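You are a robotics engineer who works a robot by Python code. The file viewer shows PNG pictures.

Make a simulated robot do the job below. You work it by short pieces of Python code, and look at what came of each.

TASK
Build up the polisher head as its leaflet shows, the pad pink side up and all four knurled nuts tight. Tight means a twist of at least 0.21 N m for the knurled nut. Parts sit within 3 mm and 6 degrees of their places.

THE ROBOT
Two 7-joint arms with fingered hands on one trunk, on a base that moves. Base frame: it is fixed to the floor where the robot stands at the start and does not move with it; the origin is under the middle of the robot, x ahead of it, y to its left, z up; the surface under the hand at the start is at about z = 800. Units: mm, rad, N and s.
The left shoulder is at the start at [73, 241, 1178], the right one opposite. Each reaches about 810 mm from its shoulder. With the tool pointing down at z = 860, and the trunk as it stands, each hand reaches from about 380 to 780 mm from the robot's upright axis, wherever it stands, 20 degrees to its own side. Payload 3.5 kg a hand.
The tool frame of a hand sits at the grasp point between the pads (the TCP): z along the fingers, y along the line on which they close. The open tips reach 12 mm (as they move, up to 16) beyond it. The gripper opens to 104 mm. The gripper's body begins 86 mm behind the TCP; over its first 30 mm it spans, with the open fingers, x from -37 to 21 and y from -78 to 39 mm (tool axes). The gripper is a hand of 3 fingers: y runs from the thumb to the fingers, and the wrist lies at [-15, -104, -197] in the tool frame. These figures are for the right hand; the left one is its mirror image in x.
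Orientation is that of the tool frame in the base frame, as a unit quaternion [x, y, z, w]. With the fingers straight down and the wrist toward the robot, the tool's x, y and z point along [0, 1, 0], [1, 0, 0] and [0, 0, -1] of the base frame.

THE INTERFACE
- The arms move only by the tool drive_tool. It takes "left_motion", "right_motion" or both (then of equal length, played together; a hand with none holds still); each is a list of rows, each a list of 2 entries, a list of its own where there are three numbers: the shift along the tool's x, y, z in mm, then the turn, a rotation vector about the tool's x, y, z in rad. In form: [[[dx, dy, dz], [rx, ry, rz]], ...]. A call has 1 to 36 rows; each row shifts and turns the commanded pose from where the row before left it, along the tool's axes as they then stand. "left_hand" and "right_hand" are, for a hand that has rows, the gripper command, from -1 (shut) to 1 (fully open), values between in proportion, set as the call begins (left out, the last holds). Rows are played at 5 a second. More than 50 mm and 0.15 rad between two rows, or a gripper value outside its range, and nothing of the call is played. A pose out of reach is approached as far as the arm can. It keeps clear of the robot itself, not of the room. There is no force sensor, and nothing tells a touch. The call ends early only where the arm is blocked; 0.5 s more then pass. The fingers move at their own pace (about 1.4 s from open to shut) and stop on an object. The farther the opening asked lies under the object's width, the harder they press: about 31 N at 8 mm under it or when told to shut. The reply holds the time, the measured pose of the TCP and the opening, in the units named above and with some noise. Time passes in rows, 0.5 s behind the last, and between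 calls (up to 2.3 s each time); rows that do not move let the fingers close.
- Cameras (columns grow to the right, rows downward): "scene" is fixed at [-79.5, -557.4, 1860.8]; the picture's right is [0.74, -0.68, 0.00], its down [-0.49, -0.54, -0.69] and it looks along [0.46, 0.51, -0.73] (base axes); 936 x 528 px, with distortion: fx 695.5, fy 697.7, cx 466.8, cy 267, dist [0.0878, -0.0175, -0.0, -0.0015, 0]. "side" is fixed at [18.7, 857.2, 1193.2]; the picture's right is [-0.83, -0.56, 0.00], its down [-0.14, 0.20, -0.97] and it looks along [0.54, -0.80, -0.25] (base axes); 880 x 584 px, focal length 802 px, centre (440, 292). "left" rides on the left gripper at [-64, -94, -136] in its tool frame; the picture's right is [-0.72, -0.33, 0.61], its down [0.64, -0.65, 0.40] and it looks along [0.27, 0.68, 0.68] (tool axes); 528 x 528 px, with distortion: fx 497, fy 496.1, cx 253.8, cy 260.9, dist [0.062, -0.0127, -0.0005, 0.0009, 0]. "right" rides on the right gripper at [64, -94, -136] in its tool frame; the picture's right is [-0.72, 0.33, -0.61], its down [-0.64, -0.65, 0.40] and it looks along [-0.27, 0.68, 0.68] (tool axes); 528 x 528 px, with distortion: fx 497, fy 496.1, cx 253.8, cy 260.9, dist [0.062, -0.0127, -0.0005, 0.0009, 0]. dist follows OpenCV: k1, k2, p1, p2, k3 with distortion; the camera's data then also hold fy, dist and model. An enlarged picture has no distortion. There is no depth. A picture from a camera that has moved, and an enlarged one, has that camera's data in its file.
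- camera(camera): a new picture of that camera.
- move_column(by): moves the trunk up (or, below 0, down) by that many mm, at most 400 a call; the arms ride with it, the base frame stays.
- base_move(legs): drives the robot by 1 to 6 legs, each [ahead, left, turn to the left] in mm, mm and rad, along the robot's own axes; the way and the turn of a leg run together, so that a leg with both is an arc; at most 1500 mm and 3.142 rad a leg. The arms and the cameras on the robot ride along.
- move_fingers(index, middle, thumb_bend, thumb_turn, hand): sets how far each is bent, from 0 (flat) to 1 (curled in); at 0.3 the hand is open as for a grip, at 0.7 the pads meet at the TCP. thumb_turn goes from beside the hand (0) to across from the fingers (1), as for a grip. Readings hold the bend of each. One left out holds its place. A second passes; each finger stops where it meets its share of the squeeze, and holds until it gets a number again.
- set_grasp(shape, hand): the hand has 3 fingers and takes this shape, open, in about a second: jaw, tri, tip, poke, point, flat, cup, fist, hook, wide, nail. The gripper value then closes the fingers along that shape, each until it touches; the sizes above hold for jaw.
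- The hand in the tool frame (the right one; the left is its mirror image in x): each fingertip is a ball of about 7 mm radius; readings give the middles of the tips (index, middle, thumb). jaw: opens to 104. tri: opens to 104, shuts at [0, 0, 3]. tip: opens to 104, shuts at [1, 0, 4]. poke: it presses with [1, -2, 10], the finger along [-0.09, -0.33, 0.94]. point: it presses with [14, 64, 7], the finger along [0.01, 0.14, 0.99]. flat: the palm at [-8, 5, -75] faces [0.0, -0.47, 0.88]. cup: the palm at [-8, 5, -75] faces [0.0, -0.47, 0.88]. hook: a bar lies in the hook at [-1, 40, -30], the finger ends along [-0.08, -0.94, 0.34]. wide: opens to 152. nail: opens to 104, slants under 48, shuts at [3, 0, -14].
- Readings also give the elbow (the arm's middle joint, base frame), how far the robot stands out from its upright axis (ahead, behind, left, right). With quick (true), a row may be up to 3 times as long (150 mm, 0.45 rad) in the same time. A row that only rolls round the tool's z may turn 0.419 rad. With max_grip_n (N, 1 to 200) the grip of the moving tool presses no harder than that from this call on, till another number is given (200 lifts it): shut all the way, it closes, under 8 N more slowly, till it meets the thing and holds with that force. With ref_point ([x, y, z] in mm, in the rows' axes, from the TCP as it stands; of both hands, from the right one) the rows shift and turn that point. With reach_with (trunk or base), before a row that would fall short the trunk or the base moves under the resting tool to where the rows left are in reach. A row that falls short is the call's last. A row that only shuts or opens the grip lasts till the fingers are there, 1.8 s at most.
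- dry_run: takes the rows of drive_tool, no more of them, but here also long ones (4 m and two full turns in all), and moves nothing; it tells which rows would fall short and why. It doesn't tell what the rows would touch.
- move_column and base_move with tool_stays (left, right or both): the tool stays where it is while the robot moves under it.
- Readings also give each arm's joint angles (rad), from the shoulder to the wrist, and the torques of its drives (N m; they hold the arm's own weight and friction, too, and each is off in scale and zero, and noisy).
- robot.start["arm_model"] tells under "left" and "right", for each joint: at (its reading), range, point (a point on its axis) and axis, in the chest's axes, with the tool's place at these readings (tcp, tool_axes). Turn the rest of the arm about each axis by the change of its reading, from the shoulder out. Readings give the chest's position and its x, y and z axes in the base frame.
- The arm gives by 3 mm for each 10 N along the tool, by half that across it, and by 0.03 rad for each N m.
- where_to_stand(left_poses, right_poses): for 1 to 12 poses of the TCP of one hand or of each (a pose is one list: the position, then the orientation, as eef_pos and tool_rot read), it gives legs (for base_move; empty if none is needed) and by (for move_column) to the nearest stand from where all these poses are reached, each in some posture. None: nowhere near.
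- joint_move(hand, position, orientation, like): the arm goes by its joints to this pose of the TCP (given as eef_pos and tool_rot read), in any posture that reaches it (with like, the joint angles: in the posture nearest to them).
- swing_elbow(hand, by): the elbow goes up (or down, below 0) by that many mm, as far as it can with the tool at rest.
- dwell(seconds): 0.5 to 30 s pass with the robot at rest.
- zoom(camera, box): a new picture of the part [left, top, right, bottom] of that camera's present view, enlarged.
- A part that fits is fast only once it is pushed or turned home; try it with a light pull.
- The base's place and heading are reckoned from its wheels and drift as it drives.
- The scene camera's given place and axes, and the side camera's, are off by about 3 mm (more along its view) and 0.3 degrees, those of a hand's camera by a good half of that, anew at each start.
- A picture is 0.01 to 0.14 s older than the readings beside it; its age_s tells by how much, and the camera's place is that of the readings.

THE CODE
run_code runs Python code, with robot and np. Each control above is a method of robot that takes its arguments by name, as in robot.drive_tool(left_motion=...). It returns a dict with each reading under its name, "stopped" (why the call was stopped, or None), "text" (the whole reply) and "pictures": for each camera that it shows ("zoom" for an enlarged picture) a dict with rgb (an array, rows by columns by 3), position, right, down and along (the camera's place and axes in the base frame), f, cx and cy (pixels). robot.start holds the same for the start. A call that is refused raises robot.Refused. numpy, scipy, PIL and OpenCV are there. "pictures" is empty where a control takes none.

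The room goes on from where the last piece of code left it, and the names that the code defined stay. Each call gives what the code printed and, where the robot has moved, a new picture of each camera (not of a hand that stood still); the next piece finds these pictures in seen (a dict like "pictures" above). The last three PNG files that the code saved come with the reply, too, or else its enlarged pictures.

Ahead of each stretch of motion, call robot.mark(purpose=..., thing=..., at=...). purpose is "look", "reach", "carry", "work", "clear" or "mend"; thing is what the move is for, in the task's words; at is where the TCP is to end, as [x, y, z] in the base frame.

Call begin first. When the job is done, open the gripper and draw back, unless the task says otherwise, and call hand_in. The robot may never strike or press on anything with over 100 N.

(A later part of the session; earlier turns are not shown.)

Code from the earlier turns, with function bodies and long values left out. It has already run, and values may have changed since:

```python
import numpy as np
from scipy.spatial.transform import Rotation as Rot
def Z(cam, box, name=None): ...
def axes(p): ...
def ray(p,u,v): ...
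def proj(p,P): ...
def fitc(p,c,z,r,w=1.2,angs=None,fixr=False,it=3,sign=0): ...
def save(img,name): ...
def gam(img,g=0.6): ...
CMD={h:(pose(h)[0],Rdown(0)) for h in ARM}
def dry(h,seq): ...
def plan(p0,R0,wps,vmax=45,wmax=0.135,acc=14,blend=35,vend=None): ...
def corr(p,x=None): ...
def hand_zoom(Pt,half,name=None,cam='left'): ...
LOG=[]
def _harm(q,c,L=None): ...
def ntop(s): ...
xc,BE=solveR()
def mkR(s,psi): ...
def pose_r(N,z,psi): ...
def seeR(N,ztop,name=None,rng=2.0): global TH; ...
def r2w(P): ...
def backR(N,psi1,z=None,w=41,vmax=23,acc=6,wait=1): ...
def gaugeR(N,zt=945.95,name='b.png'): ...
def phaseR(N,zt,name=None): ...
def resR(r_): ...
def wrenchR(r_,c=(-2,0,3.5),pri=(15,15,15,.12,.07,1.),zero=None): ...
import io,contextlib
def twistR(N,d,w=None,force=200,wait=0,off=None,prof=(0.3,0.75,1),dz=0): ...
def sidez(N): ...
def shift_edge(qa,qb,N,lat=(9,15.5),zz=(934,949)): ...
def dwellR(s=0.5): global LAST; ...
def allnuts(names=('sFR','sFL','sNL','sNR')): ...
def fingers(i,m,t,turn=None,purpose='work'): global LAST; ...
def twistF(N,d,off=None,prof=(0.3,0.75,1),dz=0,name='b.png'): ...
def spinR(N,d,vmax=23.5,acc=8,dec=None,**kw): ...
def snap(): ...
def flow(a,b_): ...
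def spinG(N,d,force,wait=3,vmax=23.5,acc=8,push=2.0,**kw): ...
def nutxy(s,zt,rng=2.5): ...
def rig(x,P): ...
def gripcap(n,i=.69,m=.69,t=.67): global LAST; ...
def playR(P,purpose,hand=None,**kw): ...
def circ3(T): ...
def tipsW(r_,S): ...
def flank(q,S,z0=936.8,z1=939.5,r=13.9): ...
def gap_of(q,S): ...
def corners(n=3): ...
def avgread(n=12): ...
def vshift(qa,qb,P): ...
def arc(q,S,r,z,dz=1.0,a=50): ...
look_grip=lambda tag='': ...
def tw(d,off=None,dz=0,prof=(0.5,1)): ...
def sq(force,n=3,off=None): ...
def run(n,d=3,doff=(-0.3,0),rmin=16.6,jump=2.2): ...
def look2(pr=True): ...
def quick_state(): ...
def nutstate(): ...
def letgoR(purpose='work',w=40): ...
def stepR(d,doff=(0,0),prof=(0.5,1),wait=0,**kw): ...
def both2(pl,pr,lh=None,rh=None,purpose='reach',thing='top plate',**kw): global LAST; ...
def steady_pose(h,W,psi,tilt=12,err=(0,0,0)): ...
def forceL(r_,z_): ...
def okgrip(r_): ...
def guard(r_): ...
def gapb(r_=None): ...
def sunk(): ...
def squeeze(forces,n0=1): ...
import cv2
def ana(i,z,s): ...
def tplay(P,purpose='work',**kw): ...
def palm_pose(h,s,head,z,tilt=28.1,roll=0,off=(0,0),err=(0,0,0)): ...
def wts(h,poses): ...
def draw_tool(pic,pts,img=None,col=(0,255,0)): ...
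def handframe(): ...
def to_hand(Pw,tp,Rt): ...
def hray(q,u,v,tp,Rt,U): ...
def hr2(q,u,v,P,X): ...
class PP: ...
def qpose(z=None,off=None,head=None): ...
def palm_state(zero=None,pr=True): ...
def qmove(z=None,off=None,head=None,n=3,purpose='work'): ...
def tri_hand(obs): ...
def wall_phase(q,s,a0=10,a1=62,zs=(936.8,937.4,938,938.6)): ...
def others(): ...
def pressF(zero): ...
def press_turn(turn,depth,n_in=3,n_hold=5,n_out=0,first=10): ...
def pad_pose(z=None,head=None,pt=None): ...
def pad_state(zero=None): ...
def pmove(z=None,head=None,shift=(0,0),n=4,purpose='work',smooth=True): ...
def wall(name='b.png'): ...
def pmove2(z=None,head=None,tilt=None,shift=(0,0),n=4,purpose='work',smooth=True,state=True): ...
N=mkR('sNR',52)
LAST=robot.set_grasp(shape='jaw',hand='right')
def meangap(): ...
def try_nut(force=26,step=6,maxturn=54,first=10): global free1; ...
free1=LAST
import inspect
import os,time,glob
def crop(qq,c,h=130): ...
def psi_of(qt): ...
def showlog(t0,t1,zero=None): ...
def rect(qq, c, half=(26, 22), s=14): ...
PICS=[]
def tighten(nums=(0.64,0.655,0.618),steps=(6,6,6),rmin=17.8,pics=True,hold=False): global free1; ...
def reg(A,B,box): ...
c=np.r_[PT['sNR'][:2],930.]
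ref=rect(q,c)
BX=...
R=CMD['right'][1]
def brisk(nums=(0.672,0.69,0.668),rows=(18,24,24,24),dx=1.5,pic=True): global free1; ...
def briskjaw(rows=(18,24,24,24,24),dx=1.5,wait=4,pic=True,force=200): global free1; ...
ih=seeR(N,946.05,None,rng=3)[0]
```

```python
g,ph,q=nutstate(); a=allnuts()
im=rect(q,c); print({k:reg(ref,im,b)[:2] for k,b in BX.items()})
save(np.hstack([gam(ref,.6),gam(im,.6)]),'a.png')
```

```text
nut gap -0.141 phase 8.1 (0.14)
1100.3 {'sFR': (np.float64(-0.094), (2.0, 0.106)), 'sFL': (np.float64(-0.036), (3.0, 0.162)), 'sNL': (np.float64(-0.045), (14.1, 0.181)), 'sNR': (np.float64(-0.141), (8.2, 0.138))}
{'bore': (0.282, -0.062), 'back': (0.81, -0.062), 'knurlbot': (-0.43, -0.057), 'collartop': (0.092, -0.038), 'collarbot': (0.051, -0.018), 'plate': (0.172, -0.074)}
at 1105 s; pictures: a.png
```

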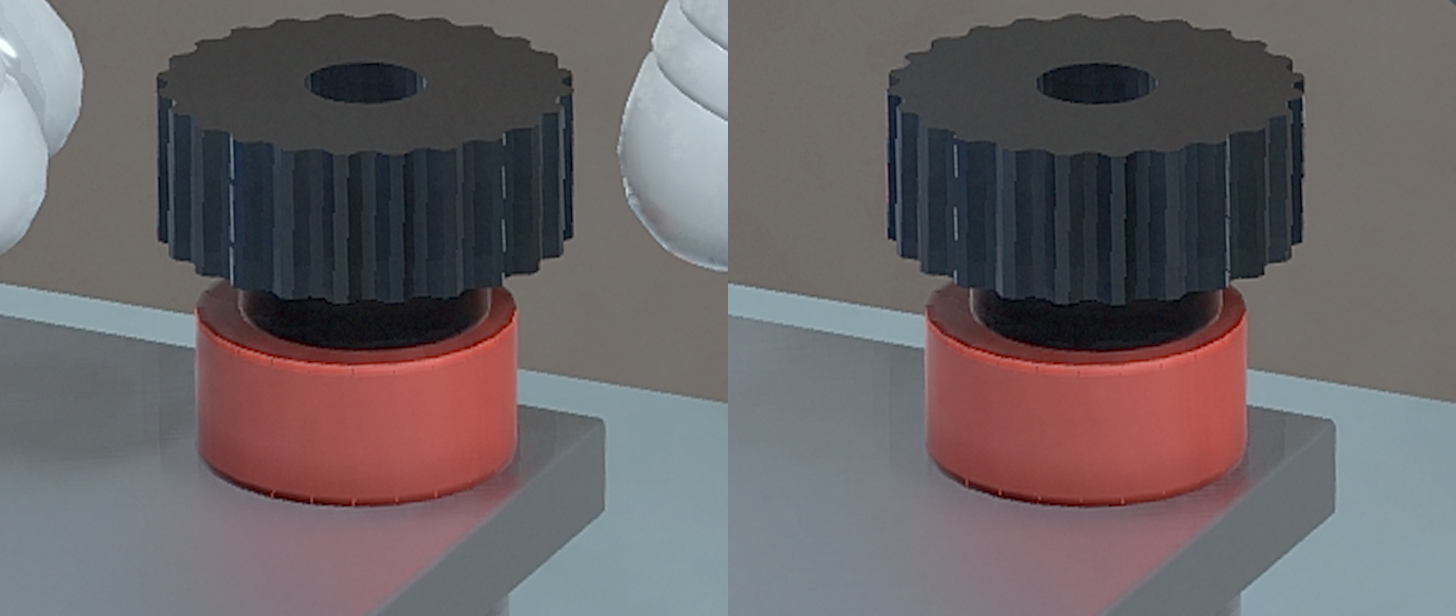

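```python
NR=N
def goto_nut(s,psi,err=(0.5,-2.6,-4.3),off=(0.9,-1.5),z=942.8,lift=24):
    M=mkR(s,psi); M.err={psi:np.array(err,float)}; M.off=np.array(off,float); M.z=z
    p0,R0=CMD['right']; a=pose_r(M,z+lift,psi); b=pose_r(M,z,psi); wps=[]
    if p0[2]<a[0][2]-6: wps.append((np.r_[p0[:2],a[0][2]],R0,6))
    P=plan(p0,R0,wps+[(a[0],a[1],5),(b[0],b[1])],vmax=24,acc=6)
    return M,P
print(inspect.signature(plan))
M,P=goto_nut('sFR',80)
for p_,R_ in P: print(r2w(p_).round(1),round(np.degrees(np.arctan2(R_[1,1],R_[0,1]))))
print(dry('right',P+[pose_r(M,M.z,x) for x in range(72,-12,-8)])['text'])
```

```text
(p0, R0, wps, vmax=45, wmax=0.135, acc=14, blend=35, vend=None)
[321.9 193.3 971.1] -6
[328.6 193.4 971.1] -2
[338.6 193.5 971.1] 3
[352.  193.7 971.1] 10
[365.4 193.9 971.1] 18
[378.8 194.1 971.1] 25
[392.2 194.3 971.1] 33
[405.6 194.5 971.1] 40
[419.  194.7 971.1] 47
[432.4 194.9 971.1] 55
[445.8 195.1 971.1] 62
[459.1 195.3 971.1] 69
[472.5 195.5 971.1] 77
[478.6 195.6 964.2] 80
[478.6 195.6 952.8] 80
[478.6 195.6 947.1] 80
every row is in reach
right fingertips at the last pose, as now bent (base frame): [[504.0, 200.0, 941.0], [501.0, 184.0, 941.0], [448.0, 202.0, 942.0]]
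at 1107 s; pictures: scene, side
```

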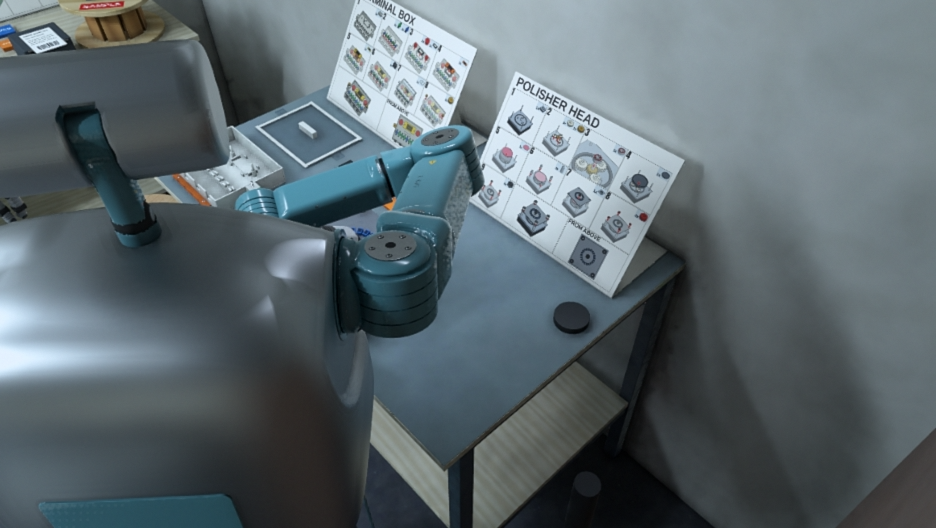

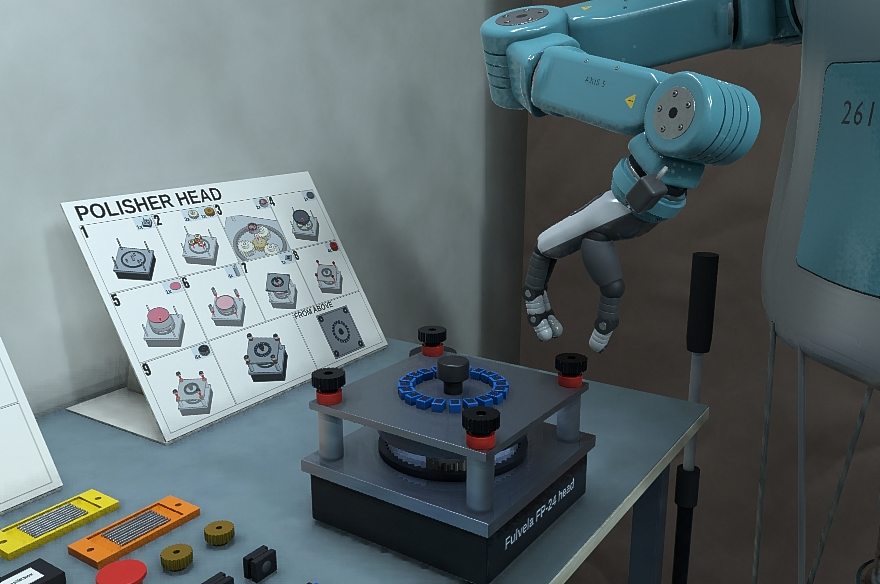

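```python
N=M; FR=M
g0=nutstate(); PICS=[g0]
playR(P,'reach',quiet=True)
R=CMD['right'][1]; print('d',R.T@(np.array(LAST['right_eef_pos'])-CMD['right'][0]),LAST['right_fingertips'])
ih=seeR(N,946.05,'b.png',rng=3); PICS.append(nutstate()); save(gam(PICS[-1][2]['rgb'],.7),'a.png')
```

```text
nut gap -0.091 phase 2.0 (0.10)
d [-0.94 -1.76  2.1 ] [[6.0, 27.0, 5.1], [-12.0, 26.6, 4.1], [0.3, -27.4, 3.2]]
nut seen at [-0.14 -0.56] res 0.08 in hand [ 1.03 -1.75 -1.09] tcp err [ 0.54 -2.94 -2.14]
      nut gap -0.098 phase 2.1 (0.09)
at 1116 s; pictures: scene, right, side, b.png, a.png
```

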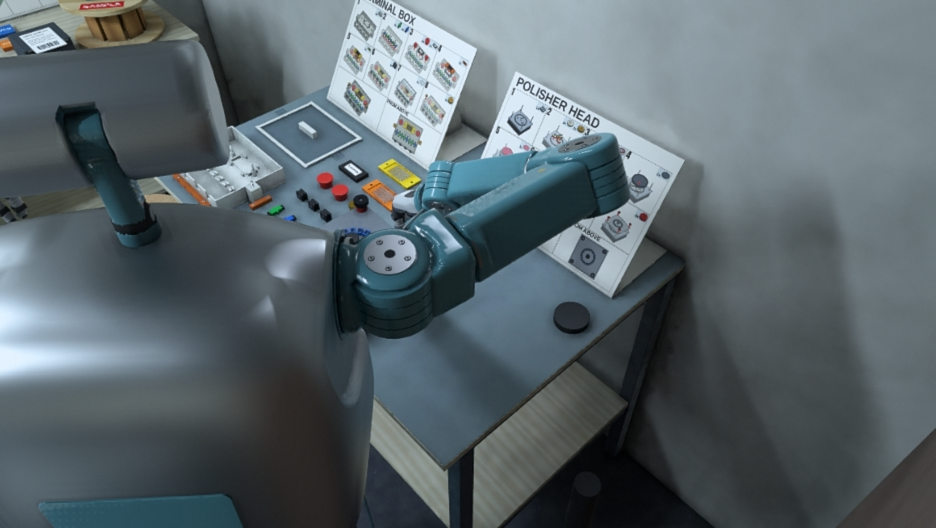

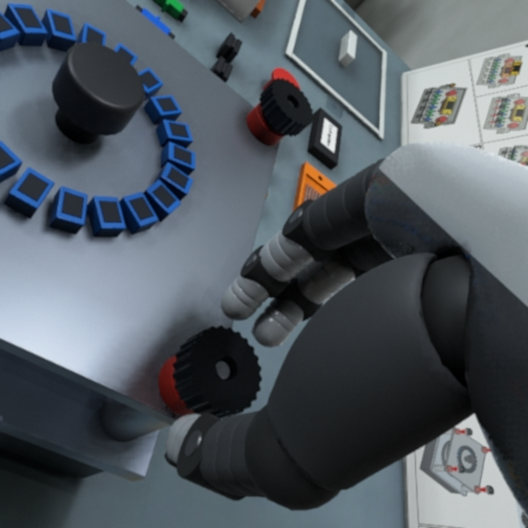

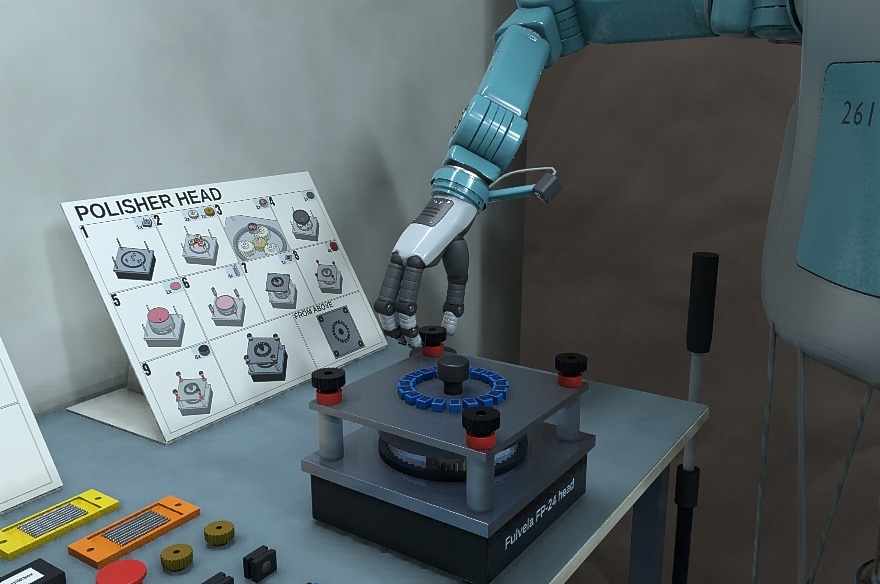

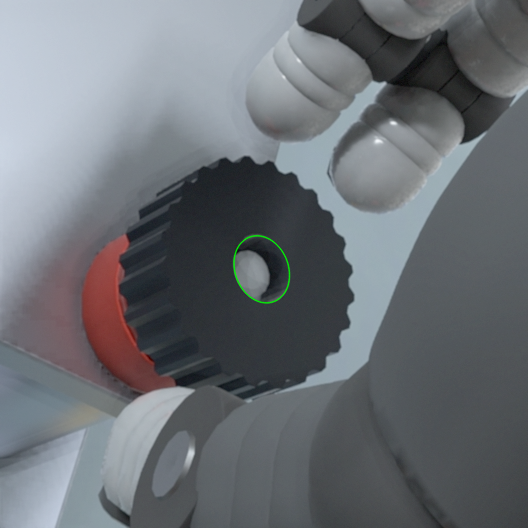

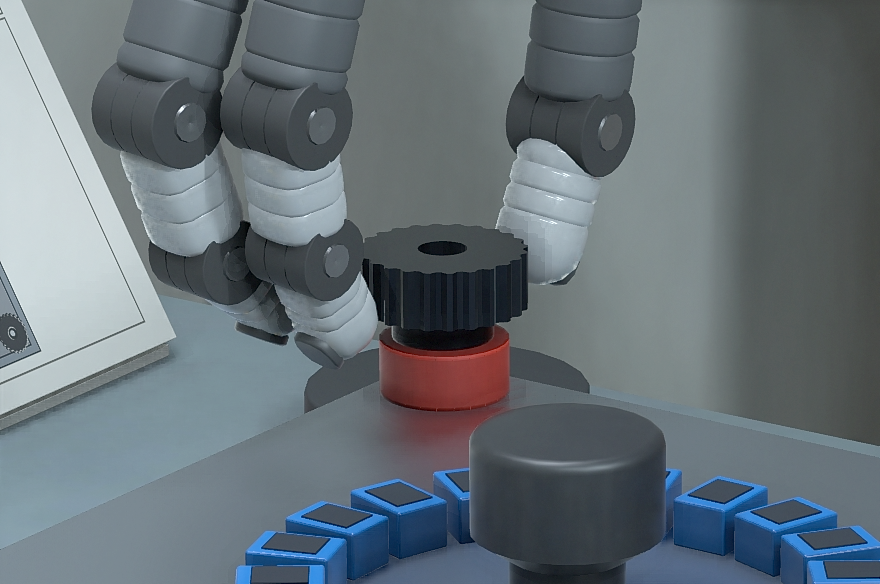

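```python
def snap():
    q=corr(hand_zoom(np.r_[N.S[:2],938.1],22,None,'side')); return q
def ana(q):
    with contextlib.redirect_stdout(io.StringIO()):
        c=np.r_[N.S[:2],946.1]; cc,rr,res=fitc(q,c,c[2],4.35,w=1.5,fixr=True); o,d=ray(q,*proj(q,cc)); t=((N.S[:2]-o[:2])@d[:2])/(d[:2]@d[:2]); z=(o+t*d)[2]
        h=_harm(q,np.r_[N.S[:2]+[0,.05],z]); ph=float(np.degrees(np.angle(h))/24%15)
    return round(z-946.2,3),round(ph,1),round(abs(h),2)
def brisk(nums=(0.672,0.69,0.668),rows=(18,24,24,24),doff=(1.5,0),dz=0,before=False,after=True):
    global free1
    free1=LAST; fingers(*nums); w,c_,r_=quick_state(); S_={}
    if before: S_['before']=snap()
    o0=N.off.copy(); P=[]; t=0
    for i,d in enumerate(rows):
        t+=d; k=min(1,(i+1)/2); N.off=o0+np.array(doff)*k; P.append(pose_r(N,N.z+dz*k,N.psi-t))
    playR(P,'work',quiet=True,quick=True); N.psi-=t; N.turned+=t; w,c_,r_=quick_state()
    if after: S_['after']=snap()
    letgoR(); N.off=o0; print(LAST['right_fingertips']); S_['released']=snap()
    for k,v in S_.items(): print(k,ana(v))
    HIST.append((N.name,LAST['clock'],S_)); return S_
HIST=[]
S_=brisk(rows=(18,22,22,22),before=True)
c=np.r_[N.S[:2],930.]
save(np.hstack([gam(rect(v,c),.6) for v in S_.values()]),'a.png')
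```

```text
1117.3 [0.64, 0.68, 0.66, 1.0] [[6.5, 12.9, 5.4], [-10.7, 8.5, 3.3], [0.3, -17.7, 3.2]] w 15.6 err [ 2.7 -3.8 -1.4]
1117.3 psi 80 [0.64, 0.68, 0.66] [[6.5, 12.9, 5.4], [-10.7, 8.5, 3.3], [0.3, -17.7, 3.2]] w 15.6 | F [ 4.8 -0.4  1.7] Mz -0.08 circle [ 1.1 -1.9] 15.8
1119.2 psi -4 [0.69, 0.67, 0.68] [[5.0, 9.5, 3.2], [-11.1, 10.3, 4.4], [1.5, -12.1, 4.1]] w 7.3 | F [ 2.8  0.8 26.7] Mz -0.18 circle [-3.6 -0.2] 12.9
[[5.7, 26.5, 4.6], [-10.3, 27.3, 4.1], [-0.3, -26.8, 2.9]]
before (np.float64(-0.171), 6.4, np.float64(0.05))
after (np.float64(-0.162), 8.7, np.float64(0.04))
released (np.float64(-0.09), 9.0, np.float64(0.1))
at 1121 s; pictures: scene, right, side
```

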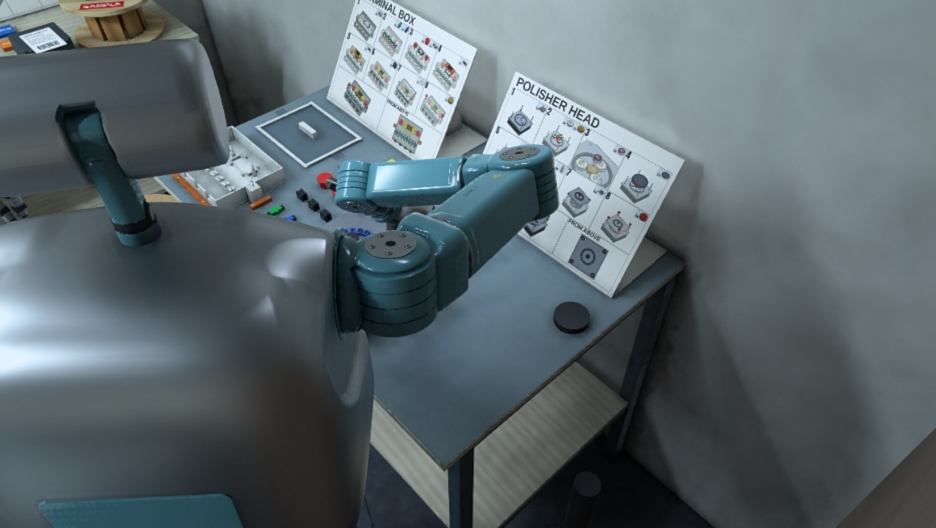

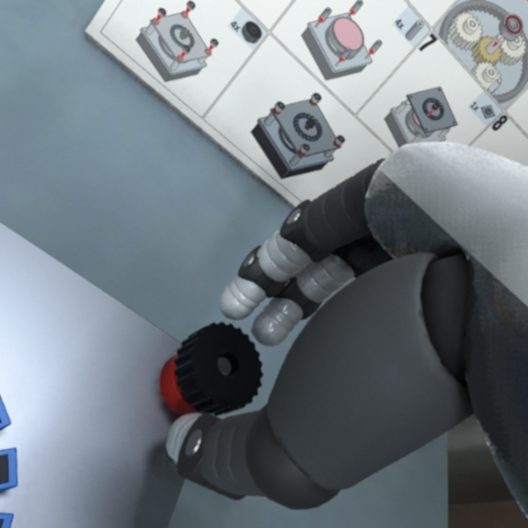

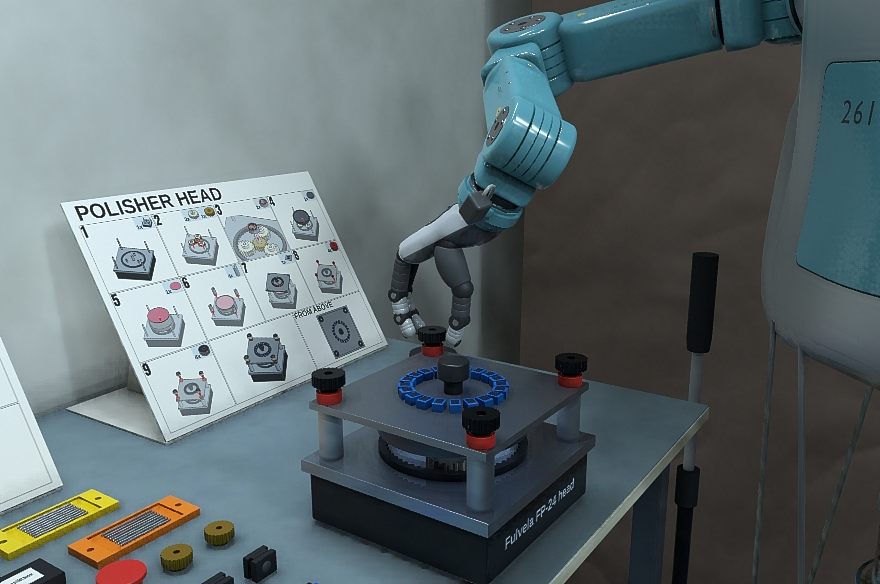

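```python
im=np.vstack([gam(S_[k]['rgb'][100:440],.7) for k in ('before','after','released')]); save(im,'b.png')
showlog(1112,1121)
```

```text
1113.4 ps80 None w 39.5 [0.55, 0.55, 0.55, 1.0] [[6.0, 27.0, 5.1], [-12.0, 26.6, 4.1], [0.3, -27.4, 3.2]] d [-0.9 -1.8  2.1] rv [-2.  4.  6.] F [0. 0. 0.] Mz 0.00
1117.3 ps80 (0.672, 0.69, 0.668, None) w 15.6 [0.64, 0.68, 0.66, 1.0] [[6.5, 12.9, 5.4], [-10.7, 8.5, 3.3], [0.3, -17.7, 3.2]] d [-3.3 -3.3  1.4] rv [0. 2. 8.] F [ 5. -0.  2.] Mz -0.08
1119.2 ps-4 None w 7.3 [0.69, 0.67, 0.68, 1.0] [[5.0, 9.5, 3.2], [-11.1, 10.3, 4.4], [1.5, -12.1, 4.1]] d [-2.5  2.8 -9.3] rv [-1. 16.  8.] F [ 3.  1. 27.] Mz -0.18
1120.4 ps-4 -0.23 w 36.4 [0.54, 0.55, 0.57, 1.0] [[5.7, 26.5, 4.6], [-10.3, 27.3, 4.1], [-0.3, -26.8, 2.9]] d [-1.   1.4  1.8] rv [3. 6. 4.] F [1. 0. 1.] Mz -0.10
at 1121 s; pictures: b.png
```

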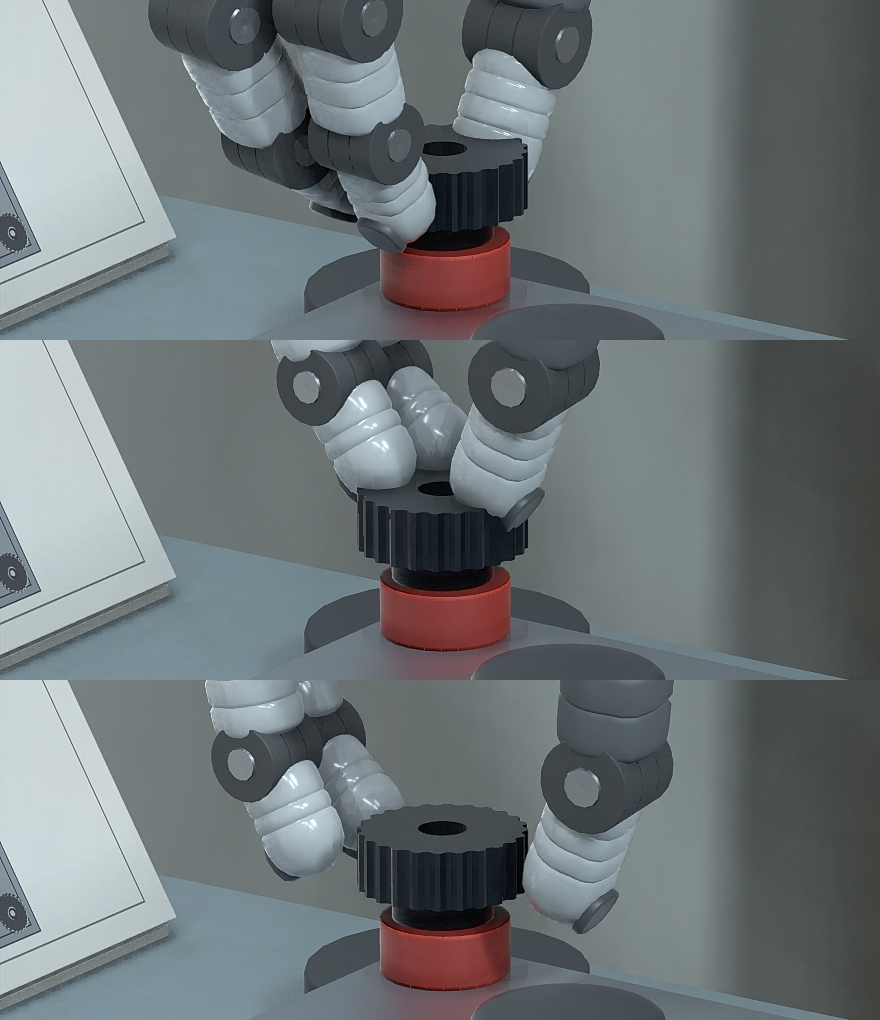

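```python
N.off=np.array([0.3,-1.5]); backR(N,62,z=N.z-2.0,vmax=20,acc=7)
ih=seeR(N,946.05,None,rng=3)[0]; print(ana(snap()))
```

```text
right t 1124.8 pos [476.1 200.2 943.4] err [ 1.8  -2.76 -1.7 ] yaw 61.8 roterr(mrad) [ 3.9 -1.  -4.2] w 40.1 stopped None
   q [1.599, 0.995, -2.053, 2.051, 0.586, -0.827, 1.321] tq [7.7, 0.63, 7.77, 2.2, -0.66, 0.23, 0.09] tips [[5.7, 26.5, 4.6], [-10.3, 27.3, 4.1], [-0.1, -27.8, 3.1]] chest [15.9, 18.4, 1290.0]
nut seen at [0.54 0.08] res 0.09 in hand [ 0.31 -1.31 -3.42] tcp err [ 0.97 -2.69 -2.47]
(np.float64(-0.089), 8.8, np.float64(0.1))
at 1126 s; pictures: scene, right, side, 4431_zoom.png, 4433_zoom.png
```

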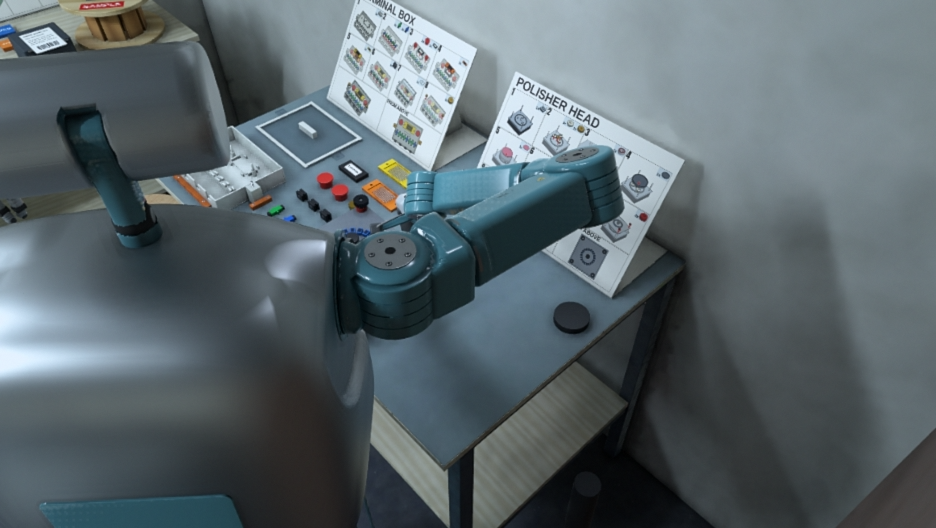

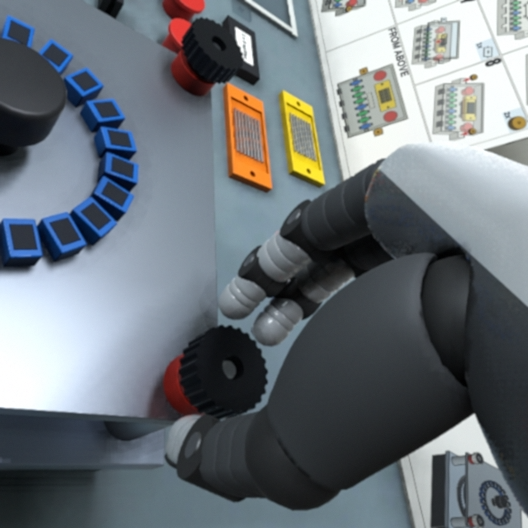

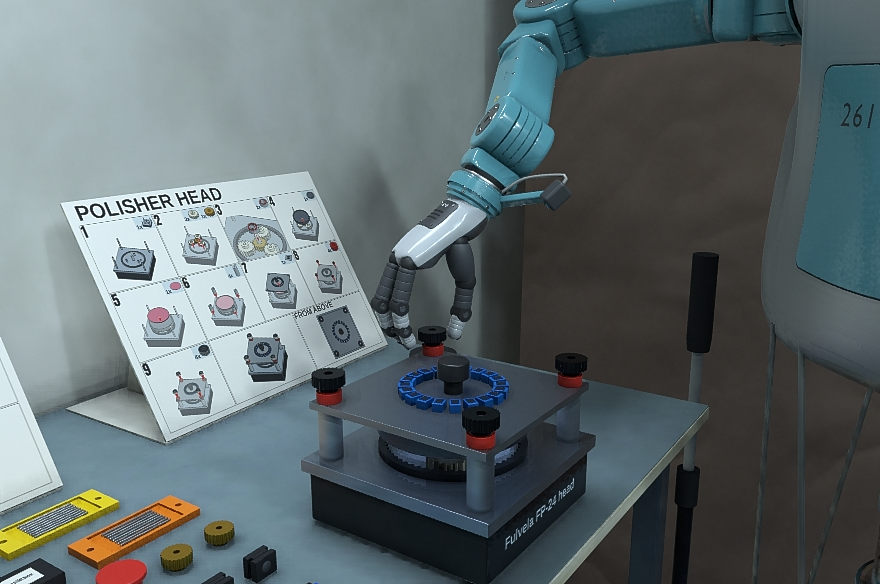

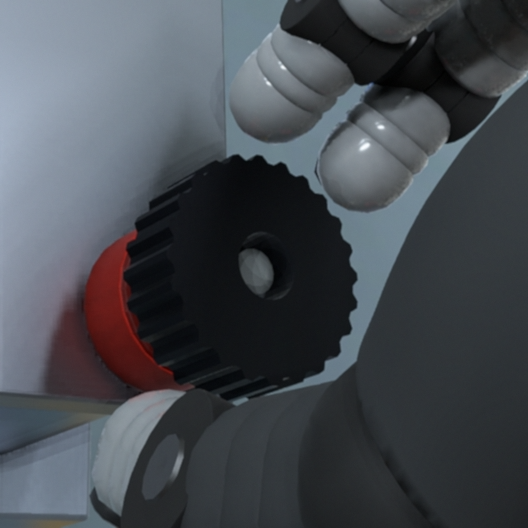

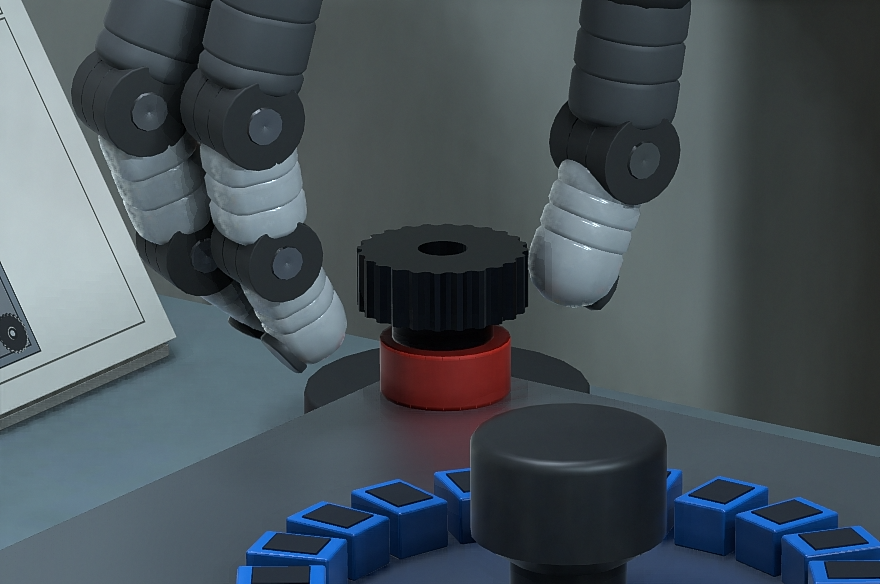

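```python
_sidefull=dict(robot.camera(camera='side')['pictures']['side']); _sidefull['cam']='side'
def snap():
    q_=corr(_sidefull); x=(np.r_[N.S[:2],938.1]-q_['position'])@axes(q_).T; u=_sidefull['cx']+_sidefull['f']*x[0]/x[2]; v=_sidefull['cy']+_sidefull['f']*x[1]/x[2]
    hx=880/12; hy=hx*584/880; p=Z('side',[u-hx,v-hy,u+hx,v+hy],None); p['tag']='side'+str(LAST['clock']); return corr(p)
q_=snap(); ph0=ana(q_); print(ph0)
def creepturn(nums,step=5,nmax=12,ph=None):
    global free1
    free1=LAST; fingers(*nums); quick_state(); S_=[snap()]; a=ana(S_[-1]); tot=-((a[1]-ph+7.5)%15-7.5); ph=a[1]; print('      ',a,'gain %.1f'%tot); best=tot; idle=0
    for i in range(nmax):
        w,c_,r_=stepR(step); S_.append(snap()); a=ana(S_[-1]); d=-((a[1]-ph+6)%15-6) if False else ((ph-a[1]+5.5)%15-5.5); tot+=d; ph=a[1]; print('      ',a,'step %.1f gain %.1f'%(d,tot))
        best=max(best,tot); idle=idle+1 if d<0.5 else 0
        if tot<best-2.5 or idle>=6 or abs(c_[0])>6 or w[2]>14: break
    letgoR(); S_.append(snap()); a=ana(S_[-1]); tot+=((ph-a[1]+7.5)%15-7.5); print('released',a,'gain %.1f'%tot); HIST.append((N.name,LAST['clock'],S_)); return S_
S_=creepturn((0.672,0.688,0.668),ph=ph0[1])
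c=np.r_[N.S[:2],935.]; save(np.vstack([np.hstack([gam(rect(v,c,(26,18),9),.6) for v in (S_+[S_[-1]]*12)[i:i+3]]) for i in range(0,len(S_),3)]),'a.png')
```

```text
(np.float64(-0.09), 8.8, np.float64(0.1))
1129.8 [0.65, 0.65, 0.66, 1.0] [[6.4, 12.7, 4.8], [-12.4, 12.3, 4.9], [1.4, -19.4, 5.1]] w 17.3 err [ 0.2 -2.2  2.6]
1129.8 psi 62 [0.65, 0.65, 0.66] [[6.4, 12.7, 4.8], [-12.4, 12.3, 4.9], [1.4, -19.4, 5.1]] w 17.3 | F [-1.4  2.9 13. ] Mz -0.08 circle [-2.7 -2.3] 17.6
       (np.float64(-0.118), 8.6, np.float64(0.04)) gain 0.2
1131.0 psi 57 [0.64, 0.65, 0.65] [[7.3, 12.6, 5.0], [-11.7, 12.0, 5.8], [2.3, -17.1, 4.7]] w 16.4 | F [-1.2  8.  13.6] Mz -0.11 circle [-1.8 -1.1] 16.5
       (np.float64(-0.125), 8.5, np.float64(0.06)) step 0.1 gain 0.3
1132.3 psi 52 [0.64, 0.68, 0.66] [[4.4, 14.0, 5.3], [-11.6, 9.9, 3.5], [2.1, -18.7, 4.3]] w 17.0 | F [ 1.8 -0.6  4.7] Mz -0.07 circle [ 0.  -2.1] 16.7
       (np.float64(-0.144), 1.0, np.float64(0.05)) step 7.5 gain 7.8
1133.6 psi 47 [0.64, 0.68, 0.67] [[6.1, 11.8, 4.9], [-12.7, 9.0, 4.4], [-1.4, -17.4, 3.8]] w 16.1 | F [-0.5 -2.2  2.2] Mz -0.10 circle [-1.5 -1.8] 15.6
       (np.float64(-0.134), 4.8, np.float64(0.07)) step -3.8 gain 4.0
released (np.float64(-0.081), 3.6, np.float64(0.1)) gain 5.2
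at 1136 s; pictures: scene, right, side, a.png
```

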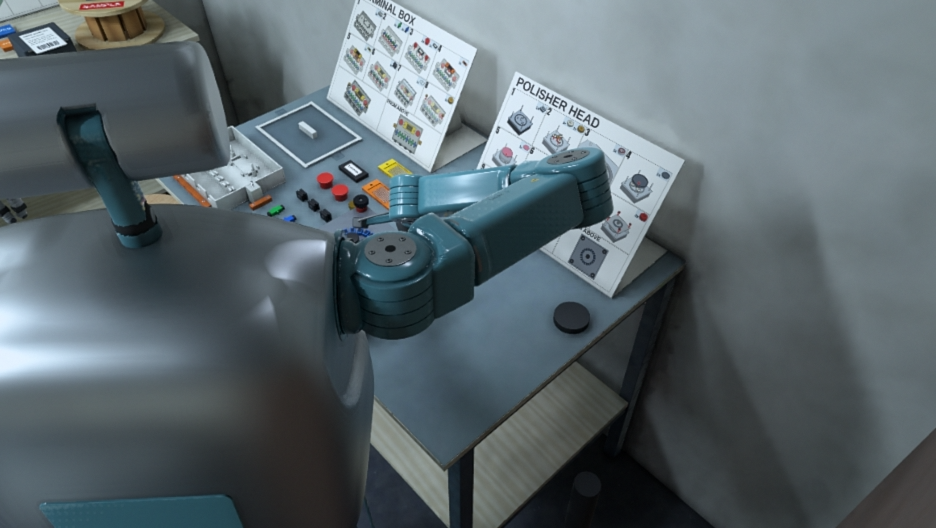

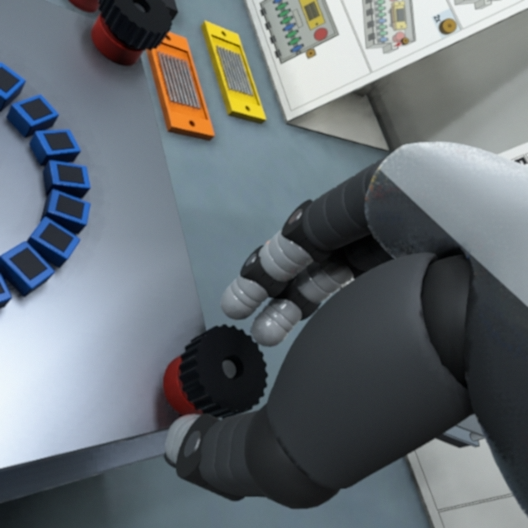

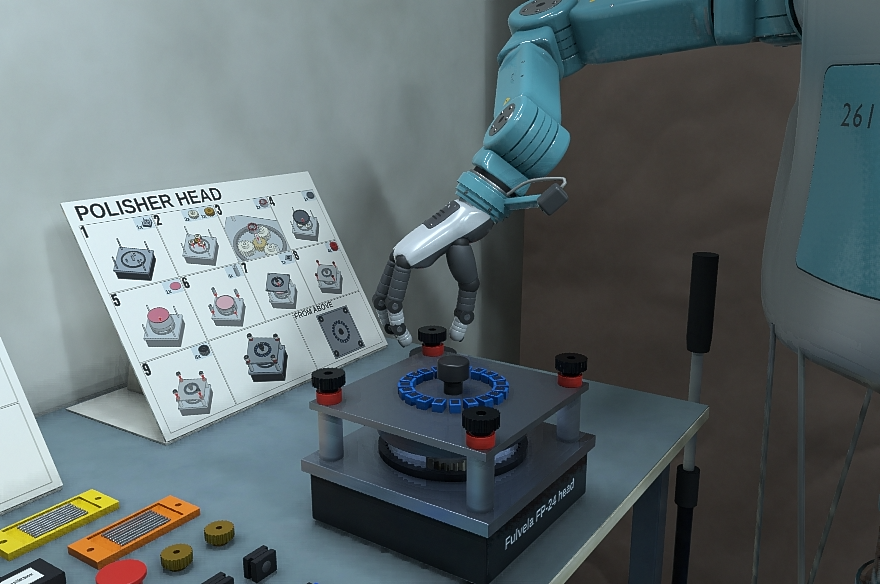

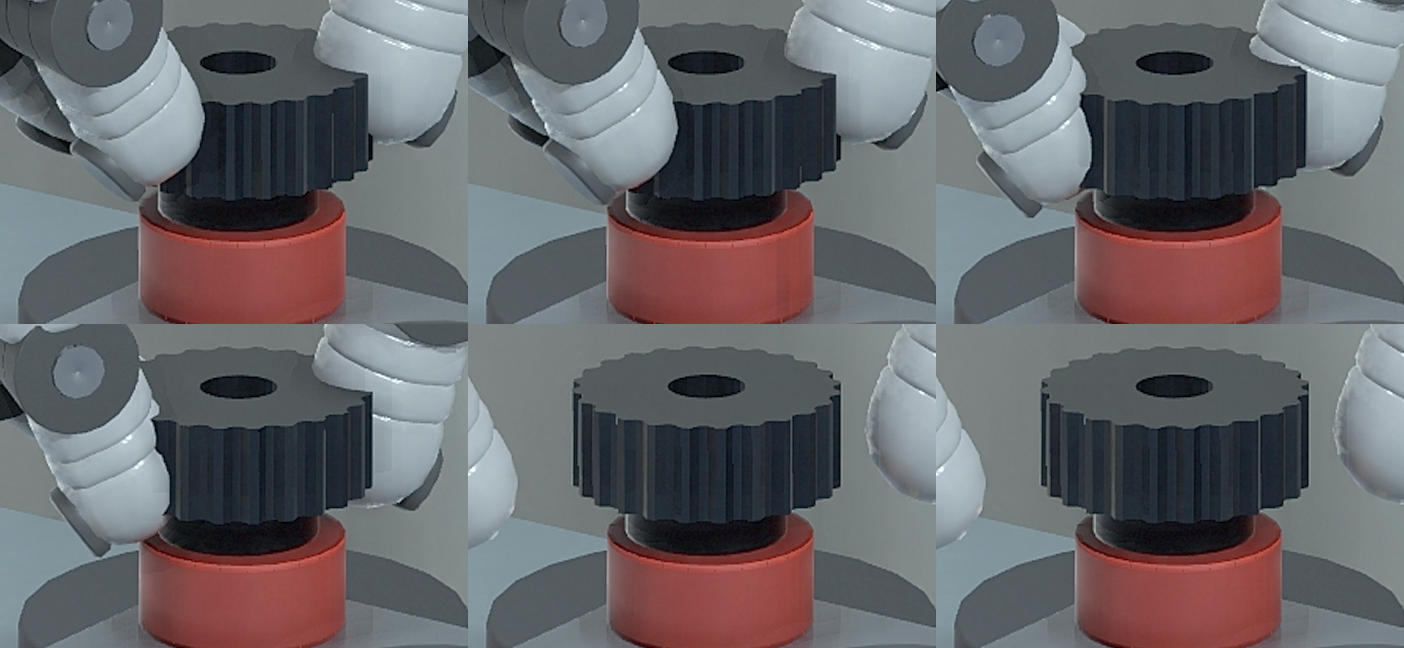

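```python
def tipsw(e):
    R=Rot.from_quat(e['right_tool_rot']).as_matrix(); return np.array(e['right_eef_pos'])+np.array(e['right_fingertips'])@R.T
E={e['clock']:e for e in LOG}
Sb=HIST[0][2]; ims=[]
def w_of(p): return r2w(p)
for k,t in (('before',1117.3),('after',1119.2),('released',1120.4)):
    e=E[t]; Tr=tipsw(e); Tw=np.array([r2w(x) for x in Tr]); print(k,(Tr-np.r_[N.Sr,946.05]).round(1).tolist(),'r',np.linalg.norm(Tr[:,:2]-N.Sr,axis=1).round(1))
    q_=Sb[k]; img=gam(q_['rgb'],.7).copy()
    for x in np.c_[Tr[:,:2]-N.Sr+N.S[:2],Tr[:,2]]:
        u,v=proj(q_,x); d=(x-q_['position'])@q_['along']; cv2.circle(img,(int(u),int(v)),int(7*q_['f']/d),(0,255,0),1)
    ims.append(img[120:360,250:650])
save(cv2.resize(np.hstack(ims),None,fx=1.3,fy=1.3),'a.png'); print(N.Sr,N.S,BE)
```

```text
before [[-0.7, 14.0, -5.7], [15.4, 6.5, -3.7], [-0.1, -17.2, -3.5]] r [14.  16.8 17.2]
after [[13.3, 1.7, 7.2], [12.9, -14.4, 5.8], [-8.5, -0.1, 6.3]] r [13.4 19.3  8.5]
released [[29.0, 2.8, -5.4], [28.6, -13.2, -5.0], [-24.6, 0.7, -3.6]] r [29.1 31.5 24.6]
[473.83 199.17] [477.78 191.64 943.36] [-1.65  1.67  0.01]
at 1136 s; pictures: a.png
```

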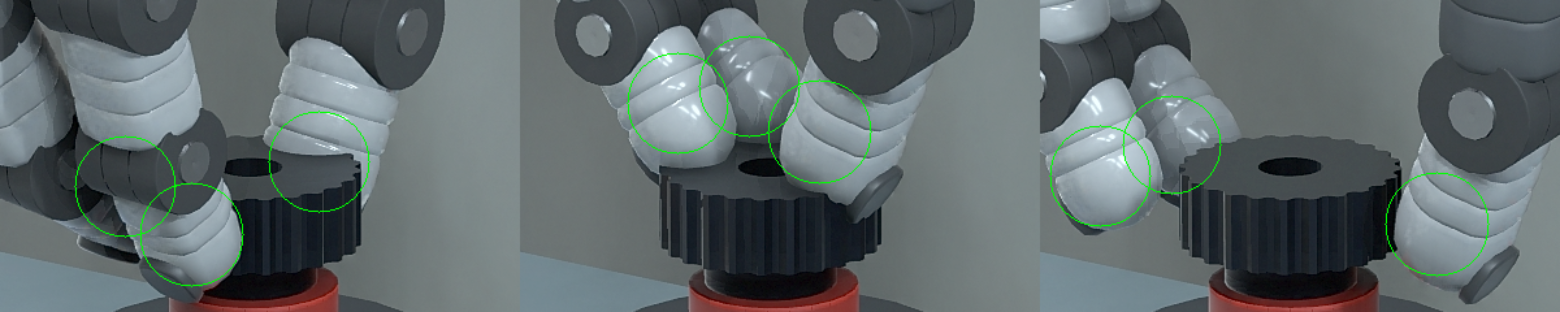

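```python
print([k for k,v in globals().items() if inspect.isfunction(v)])
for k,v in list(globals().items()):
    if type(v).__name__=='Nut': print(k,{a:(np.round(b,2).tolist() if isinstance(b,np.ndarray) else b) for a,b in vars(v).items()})
import linecache
ks=sorted([k for k in linecache.cache if k.startswith('code')],key=lambda s:int(s[4:]) if s[4:].isdigit() else 0); print(len(ks),ks[:3],ks[-3:])
```

```text
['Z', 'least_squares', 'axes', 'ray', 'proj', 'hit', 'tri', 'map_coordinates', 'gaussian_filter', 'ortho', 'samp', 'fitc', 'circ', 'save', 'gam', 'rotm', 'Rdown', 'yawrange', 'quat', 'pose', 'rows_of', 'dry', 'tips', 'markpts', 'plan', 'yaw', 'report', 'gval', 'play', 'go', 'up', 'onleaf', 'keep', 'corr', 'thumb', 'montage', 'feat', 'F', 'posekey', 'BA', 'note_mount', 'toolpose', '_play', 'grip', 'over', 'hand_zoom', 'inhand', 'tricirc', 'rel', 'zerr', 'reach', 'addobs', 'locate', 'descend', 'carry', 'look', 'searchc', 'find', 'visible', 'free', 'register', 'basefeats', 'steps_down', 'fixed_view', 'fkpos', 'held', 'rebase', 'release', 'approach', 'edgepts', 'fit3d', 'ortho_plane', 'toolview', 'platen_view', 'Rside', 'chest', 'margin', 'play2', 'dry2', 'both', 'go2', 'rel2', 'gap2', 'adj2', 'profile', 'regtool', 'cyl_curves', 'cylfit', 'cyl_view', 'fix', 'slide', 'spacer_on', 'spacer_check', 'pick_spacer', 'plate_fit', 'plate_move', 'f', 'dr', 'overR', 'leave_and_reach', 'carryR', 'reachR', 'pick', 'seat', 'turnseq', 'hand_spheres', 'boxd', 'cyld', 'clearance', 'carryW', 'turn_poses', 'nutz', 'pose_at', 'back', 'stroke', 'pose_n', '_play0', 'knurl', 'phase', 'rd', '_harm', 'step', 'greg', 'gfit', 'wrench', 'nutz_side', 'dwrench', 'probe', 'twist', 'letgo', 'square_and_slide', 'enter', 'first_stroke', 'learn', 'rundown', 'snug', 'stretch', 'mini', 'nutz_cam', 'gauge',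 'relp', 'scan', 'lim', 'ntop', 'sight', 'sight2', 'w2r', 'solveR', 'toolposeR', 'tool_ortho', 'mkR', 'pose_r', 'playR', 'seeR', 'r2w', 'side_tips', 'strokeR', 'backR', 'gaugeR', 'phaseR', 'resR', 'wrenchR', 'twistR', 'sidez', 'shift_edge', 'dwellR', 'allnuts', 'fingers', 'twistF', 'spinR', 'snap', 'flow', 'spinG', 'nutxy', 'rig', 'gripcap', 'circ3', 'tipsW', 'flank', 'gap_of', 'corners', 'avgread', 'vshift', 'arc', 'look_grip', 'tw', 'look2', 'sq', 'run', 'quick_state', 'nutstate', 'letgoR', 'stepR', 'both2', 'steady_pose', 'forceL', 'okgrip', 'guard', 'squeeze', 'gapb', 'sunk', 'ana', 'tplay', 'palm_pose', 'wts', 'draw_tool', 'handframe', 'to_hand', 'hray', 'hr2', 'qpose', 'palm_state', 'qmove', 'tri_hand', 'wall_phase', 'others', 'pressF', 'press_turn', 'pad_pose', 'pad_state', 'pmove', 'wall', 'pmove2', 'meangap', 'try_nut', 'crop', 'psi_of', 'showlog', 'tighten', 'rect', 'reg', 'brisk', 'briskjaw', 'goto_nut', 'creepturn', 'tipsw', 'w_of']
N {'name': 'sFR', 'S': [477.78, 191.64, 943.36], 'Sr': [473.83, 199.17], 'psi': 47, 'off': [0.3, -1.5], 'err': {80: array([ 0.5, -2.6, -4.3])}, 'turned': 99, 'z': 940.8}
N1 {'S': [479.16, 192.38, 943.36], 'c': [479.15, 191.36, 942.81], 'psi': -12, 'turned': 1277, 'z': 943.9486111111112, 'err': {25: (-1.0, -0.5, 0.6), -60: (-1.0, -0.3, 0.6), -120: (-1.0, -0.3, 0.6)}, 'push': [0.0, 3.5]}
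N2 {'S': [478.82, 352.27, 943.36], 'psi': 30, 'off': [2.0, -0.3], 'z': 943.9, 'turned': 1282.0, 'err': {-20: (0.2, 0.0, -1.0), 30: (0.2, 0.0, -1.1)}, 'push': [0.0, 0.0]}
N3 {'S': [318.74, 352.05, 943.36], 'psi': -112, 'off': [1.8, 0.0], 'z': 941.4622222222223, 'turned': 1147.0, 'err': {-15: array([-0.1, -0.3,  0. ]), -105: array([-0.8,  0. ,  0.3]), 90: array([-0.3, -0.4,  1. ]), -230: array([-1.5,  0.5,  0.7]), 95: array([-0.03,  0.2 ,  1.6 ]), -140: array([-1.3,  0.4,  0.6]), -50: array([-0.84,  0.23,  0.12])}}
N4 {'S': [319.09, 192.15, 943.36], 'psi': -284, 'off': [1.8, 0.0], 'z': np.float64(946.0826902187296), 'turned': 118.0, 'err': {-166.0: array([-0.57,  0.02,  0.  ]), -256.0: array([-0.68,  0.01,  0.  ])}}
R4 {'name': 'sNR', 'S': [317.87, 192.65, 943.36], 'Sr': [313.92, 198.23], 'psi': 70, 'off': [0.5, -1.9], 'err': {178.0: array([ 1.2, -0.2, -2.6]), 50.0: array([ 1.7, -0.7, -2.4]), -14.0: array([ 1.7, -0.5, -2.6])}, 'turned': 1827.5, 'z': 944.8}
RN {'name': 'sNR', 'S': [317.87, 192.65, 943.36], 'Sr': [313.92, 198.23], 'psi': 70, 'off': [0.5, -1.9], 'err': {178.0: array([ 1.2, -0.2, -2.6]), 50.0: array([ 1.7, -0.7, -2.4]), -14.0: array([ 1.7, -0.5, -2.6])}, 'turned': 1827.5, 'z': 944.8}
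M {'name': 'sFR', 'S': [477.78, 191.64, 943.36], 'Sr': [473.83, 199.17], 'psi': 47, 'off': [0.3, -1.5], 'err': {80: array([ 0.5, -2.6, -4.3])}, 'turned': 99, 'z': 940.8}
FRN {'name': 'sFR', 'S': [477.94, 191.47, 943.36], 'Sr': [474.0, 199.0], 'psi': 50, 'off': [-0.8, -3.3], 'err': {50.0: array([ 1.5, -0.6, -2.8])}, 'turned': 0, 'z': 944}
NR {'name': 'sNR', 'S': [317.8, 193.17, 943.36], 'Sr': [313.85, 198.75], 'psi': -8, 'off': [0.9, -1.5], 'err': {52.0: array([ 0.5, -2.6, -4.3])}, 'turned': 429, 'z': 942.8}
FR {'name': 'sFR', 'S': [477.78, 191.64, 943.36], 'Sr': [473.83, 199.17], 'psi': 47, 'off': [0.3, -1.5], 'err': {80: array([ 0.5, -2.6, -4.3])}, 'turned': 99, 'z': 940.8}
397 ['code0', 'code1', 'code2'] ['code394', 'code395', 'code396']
at 1136 s; pictures: none, as the robot has not moved
```

```python
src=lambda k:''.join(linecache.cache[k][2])
hits=[k for k in ks if ('N1' in src(k) or 'N2' in src(k) or 'N3' in src(k)) and int(k[4:])<260]
print(hits)
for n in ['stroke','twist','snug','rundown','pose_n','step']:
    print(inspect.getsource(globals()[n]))
```

```text
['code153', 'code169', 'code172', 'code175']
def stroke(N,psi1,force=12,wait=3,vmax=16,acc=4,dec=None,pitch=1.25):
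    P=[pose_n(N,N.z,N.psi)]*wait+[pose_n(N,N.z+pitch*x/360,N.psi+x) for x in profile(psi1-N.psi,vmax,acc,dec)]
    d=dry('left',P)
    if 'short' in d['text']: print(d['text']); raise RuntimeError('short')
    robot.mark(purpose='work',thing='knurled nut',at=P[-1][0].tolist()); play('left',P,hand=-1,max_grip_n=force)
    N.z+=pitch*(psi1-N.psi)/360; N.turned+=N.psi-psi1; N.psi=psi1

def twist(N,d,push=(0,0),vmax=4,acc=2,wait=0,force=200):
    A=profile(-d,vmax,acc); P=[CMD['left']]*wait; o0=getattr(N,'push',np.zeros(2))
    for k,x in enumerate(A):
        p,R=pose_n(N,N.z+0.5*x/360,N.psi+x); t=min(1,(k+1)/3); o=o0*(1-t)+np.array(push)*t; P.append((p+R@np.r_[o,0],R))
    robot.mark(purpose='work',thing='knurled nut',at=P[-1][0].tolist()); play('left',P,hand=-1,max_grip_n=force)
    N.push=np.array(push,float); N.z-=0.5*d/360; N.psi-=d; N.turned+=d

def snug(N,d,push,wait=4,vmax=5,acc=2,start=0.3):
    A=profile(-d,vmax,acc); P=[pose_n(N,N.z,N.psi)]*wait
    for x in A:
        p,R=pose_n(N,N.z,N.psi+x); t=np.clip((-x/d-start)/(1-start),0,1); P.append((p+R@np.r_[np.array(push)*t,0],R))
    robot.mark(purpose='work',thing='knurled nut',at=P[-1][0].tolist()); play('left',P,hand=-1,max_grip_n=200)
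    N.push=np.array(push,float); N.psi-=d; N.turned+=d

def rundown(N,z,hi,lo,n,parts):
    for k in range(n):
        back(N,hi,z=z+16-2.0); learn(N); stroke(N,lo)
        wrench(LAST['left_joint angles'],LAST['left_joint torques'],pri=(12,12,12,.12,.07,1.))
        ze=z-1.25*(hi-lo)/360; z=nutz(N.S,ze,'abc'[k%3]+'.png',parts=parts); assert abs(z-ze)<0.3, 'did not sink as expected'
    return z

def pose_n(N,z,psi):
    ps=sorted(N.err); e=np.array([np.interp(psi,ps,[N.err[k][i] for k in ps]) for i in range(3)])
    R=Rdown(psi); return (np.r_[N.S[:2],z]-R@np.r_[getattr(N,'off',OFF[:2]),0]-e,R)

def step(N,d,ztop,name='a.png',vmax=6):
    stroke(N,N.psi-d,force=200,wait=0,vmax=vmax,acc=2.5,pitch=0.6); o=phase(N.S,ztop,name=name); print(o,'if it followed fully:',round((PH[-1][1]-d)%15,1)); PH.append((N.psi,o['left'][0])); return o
at 1136 s; pictures: none, as the robot has not moved
```

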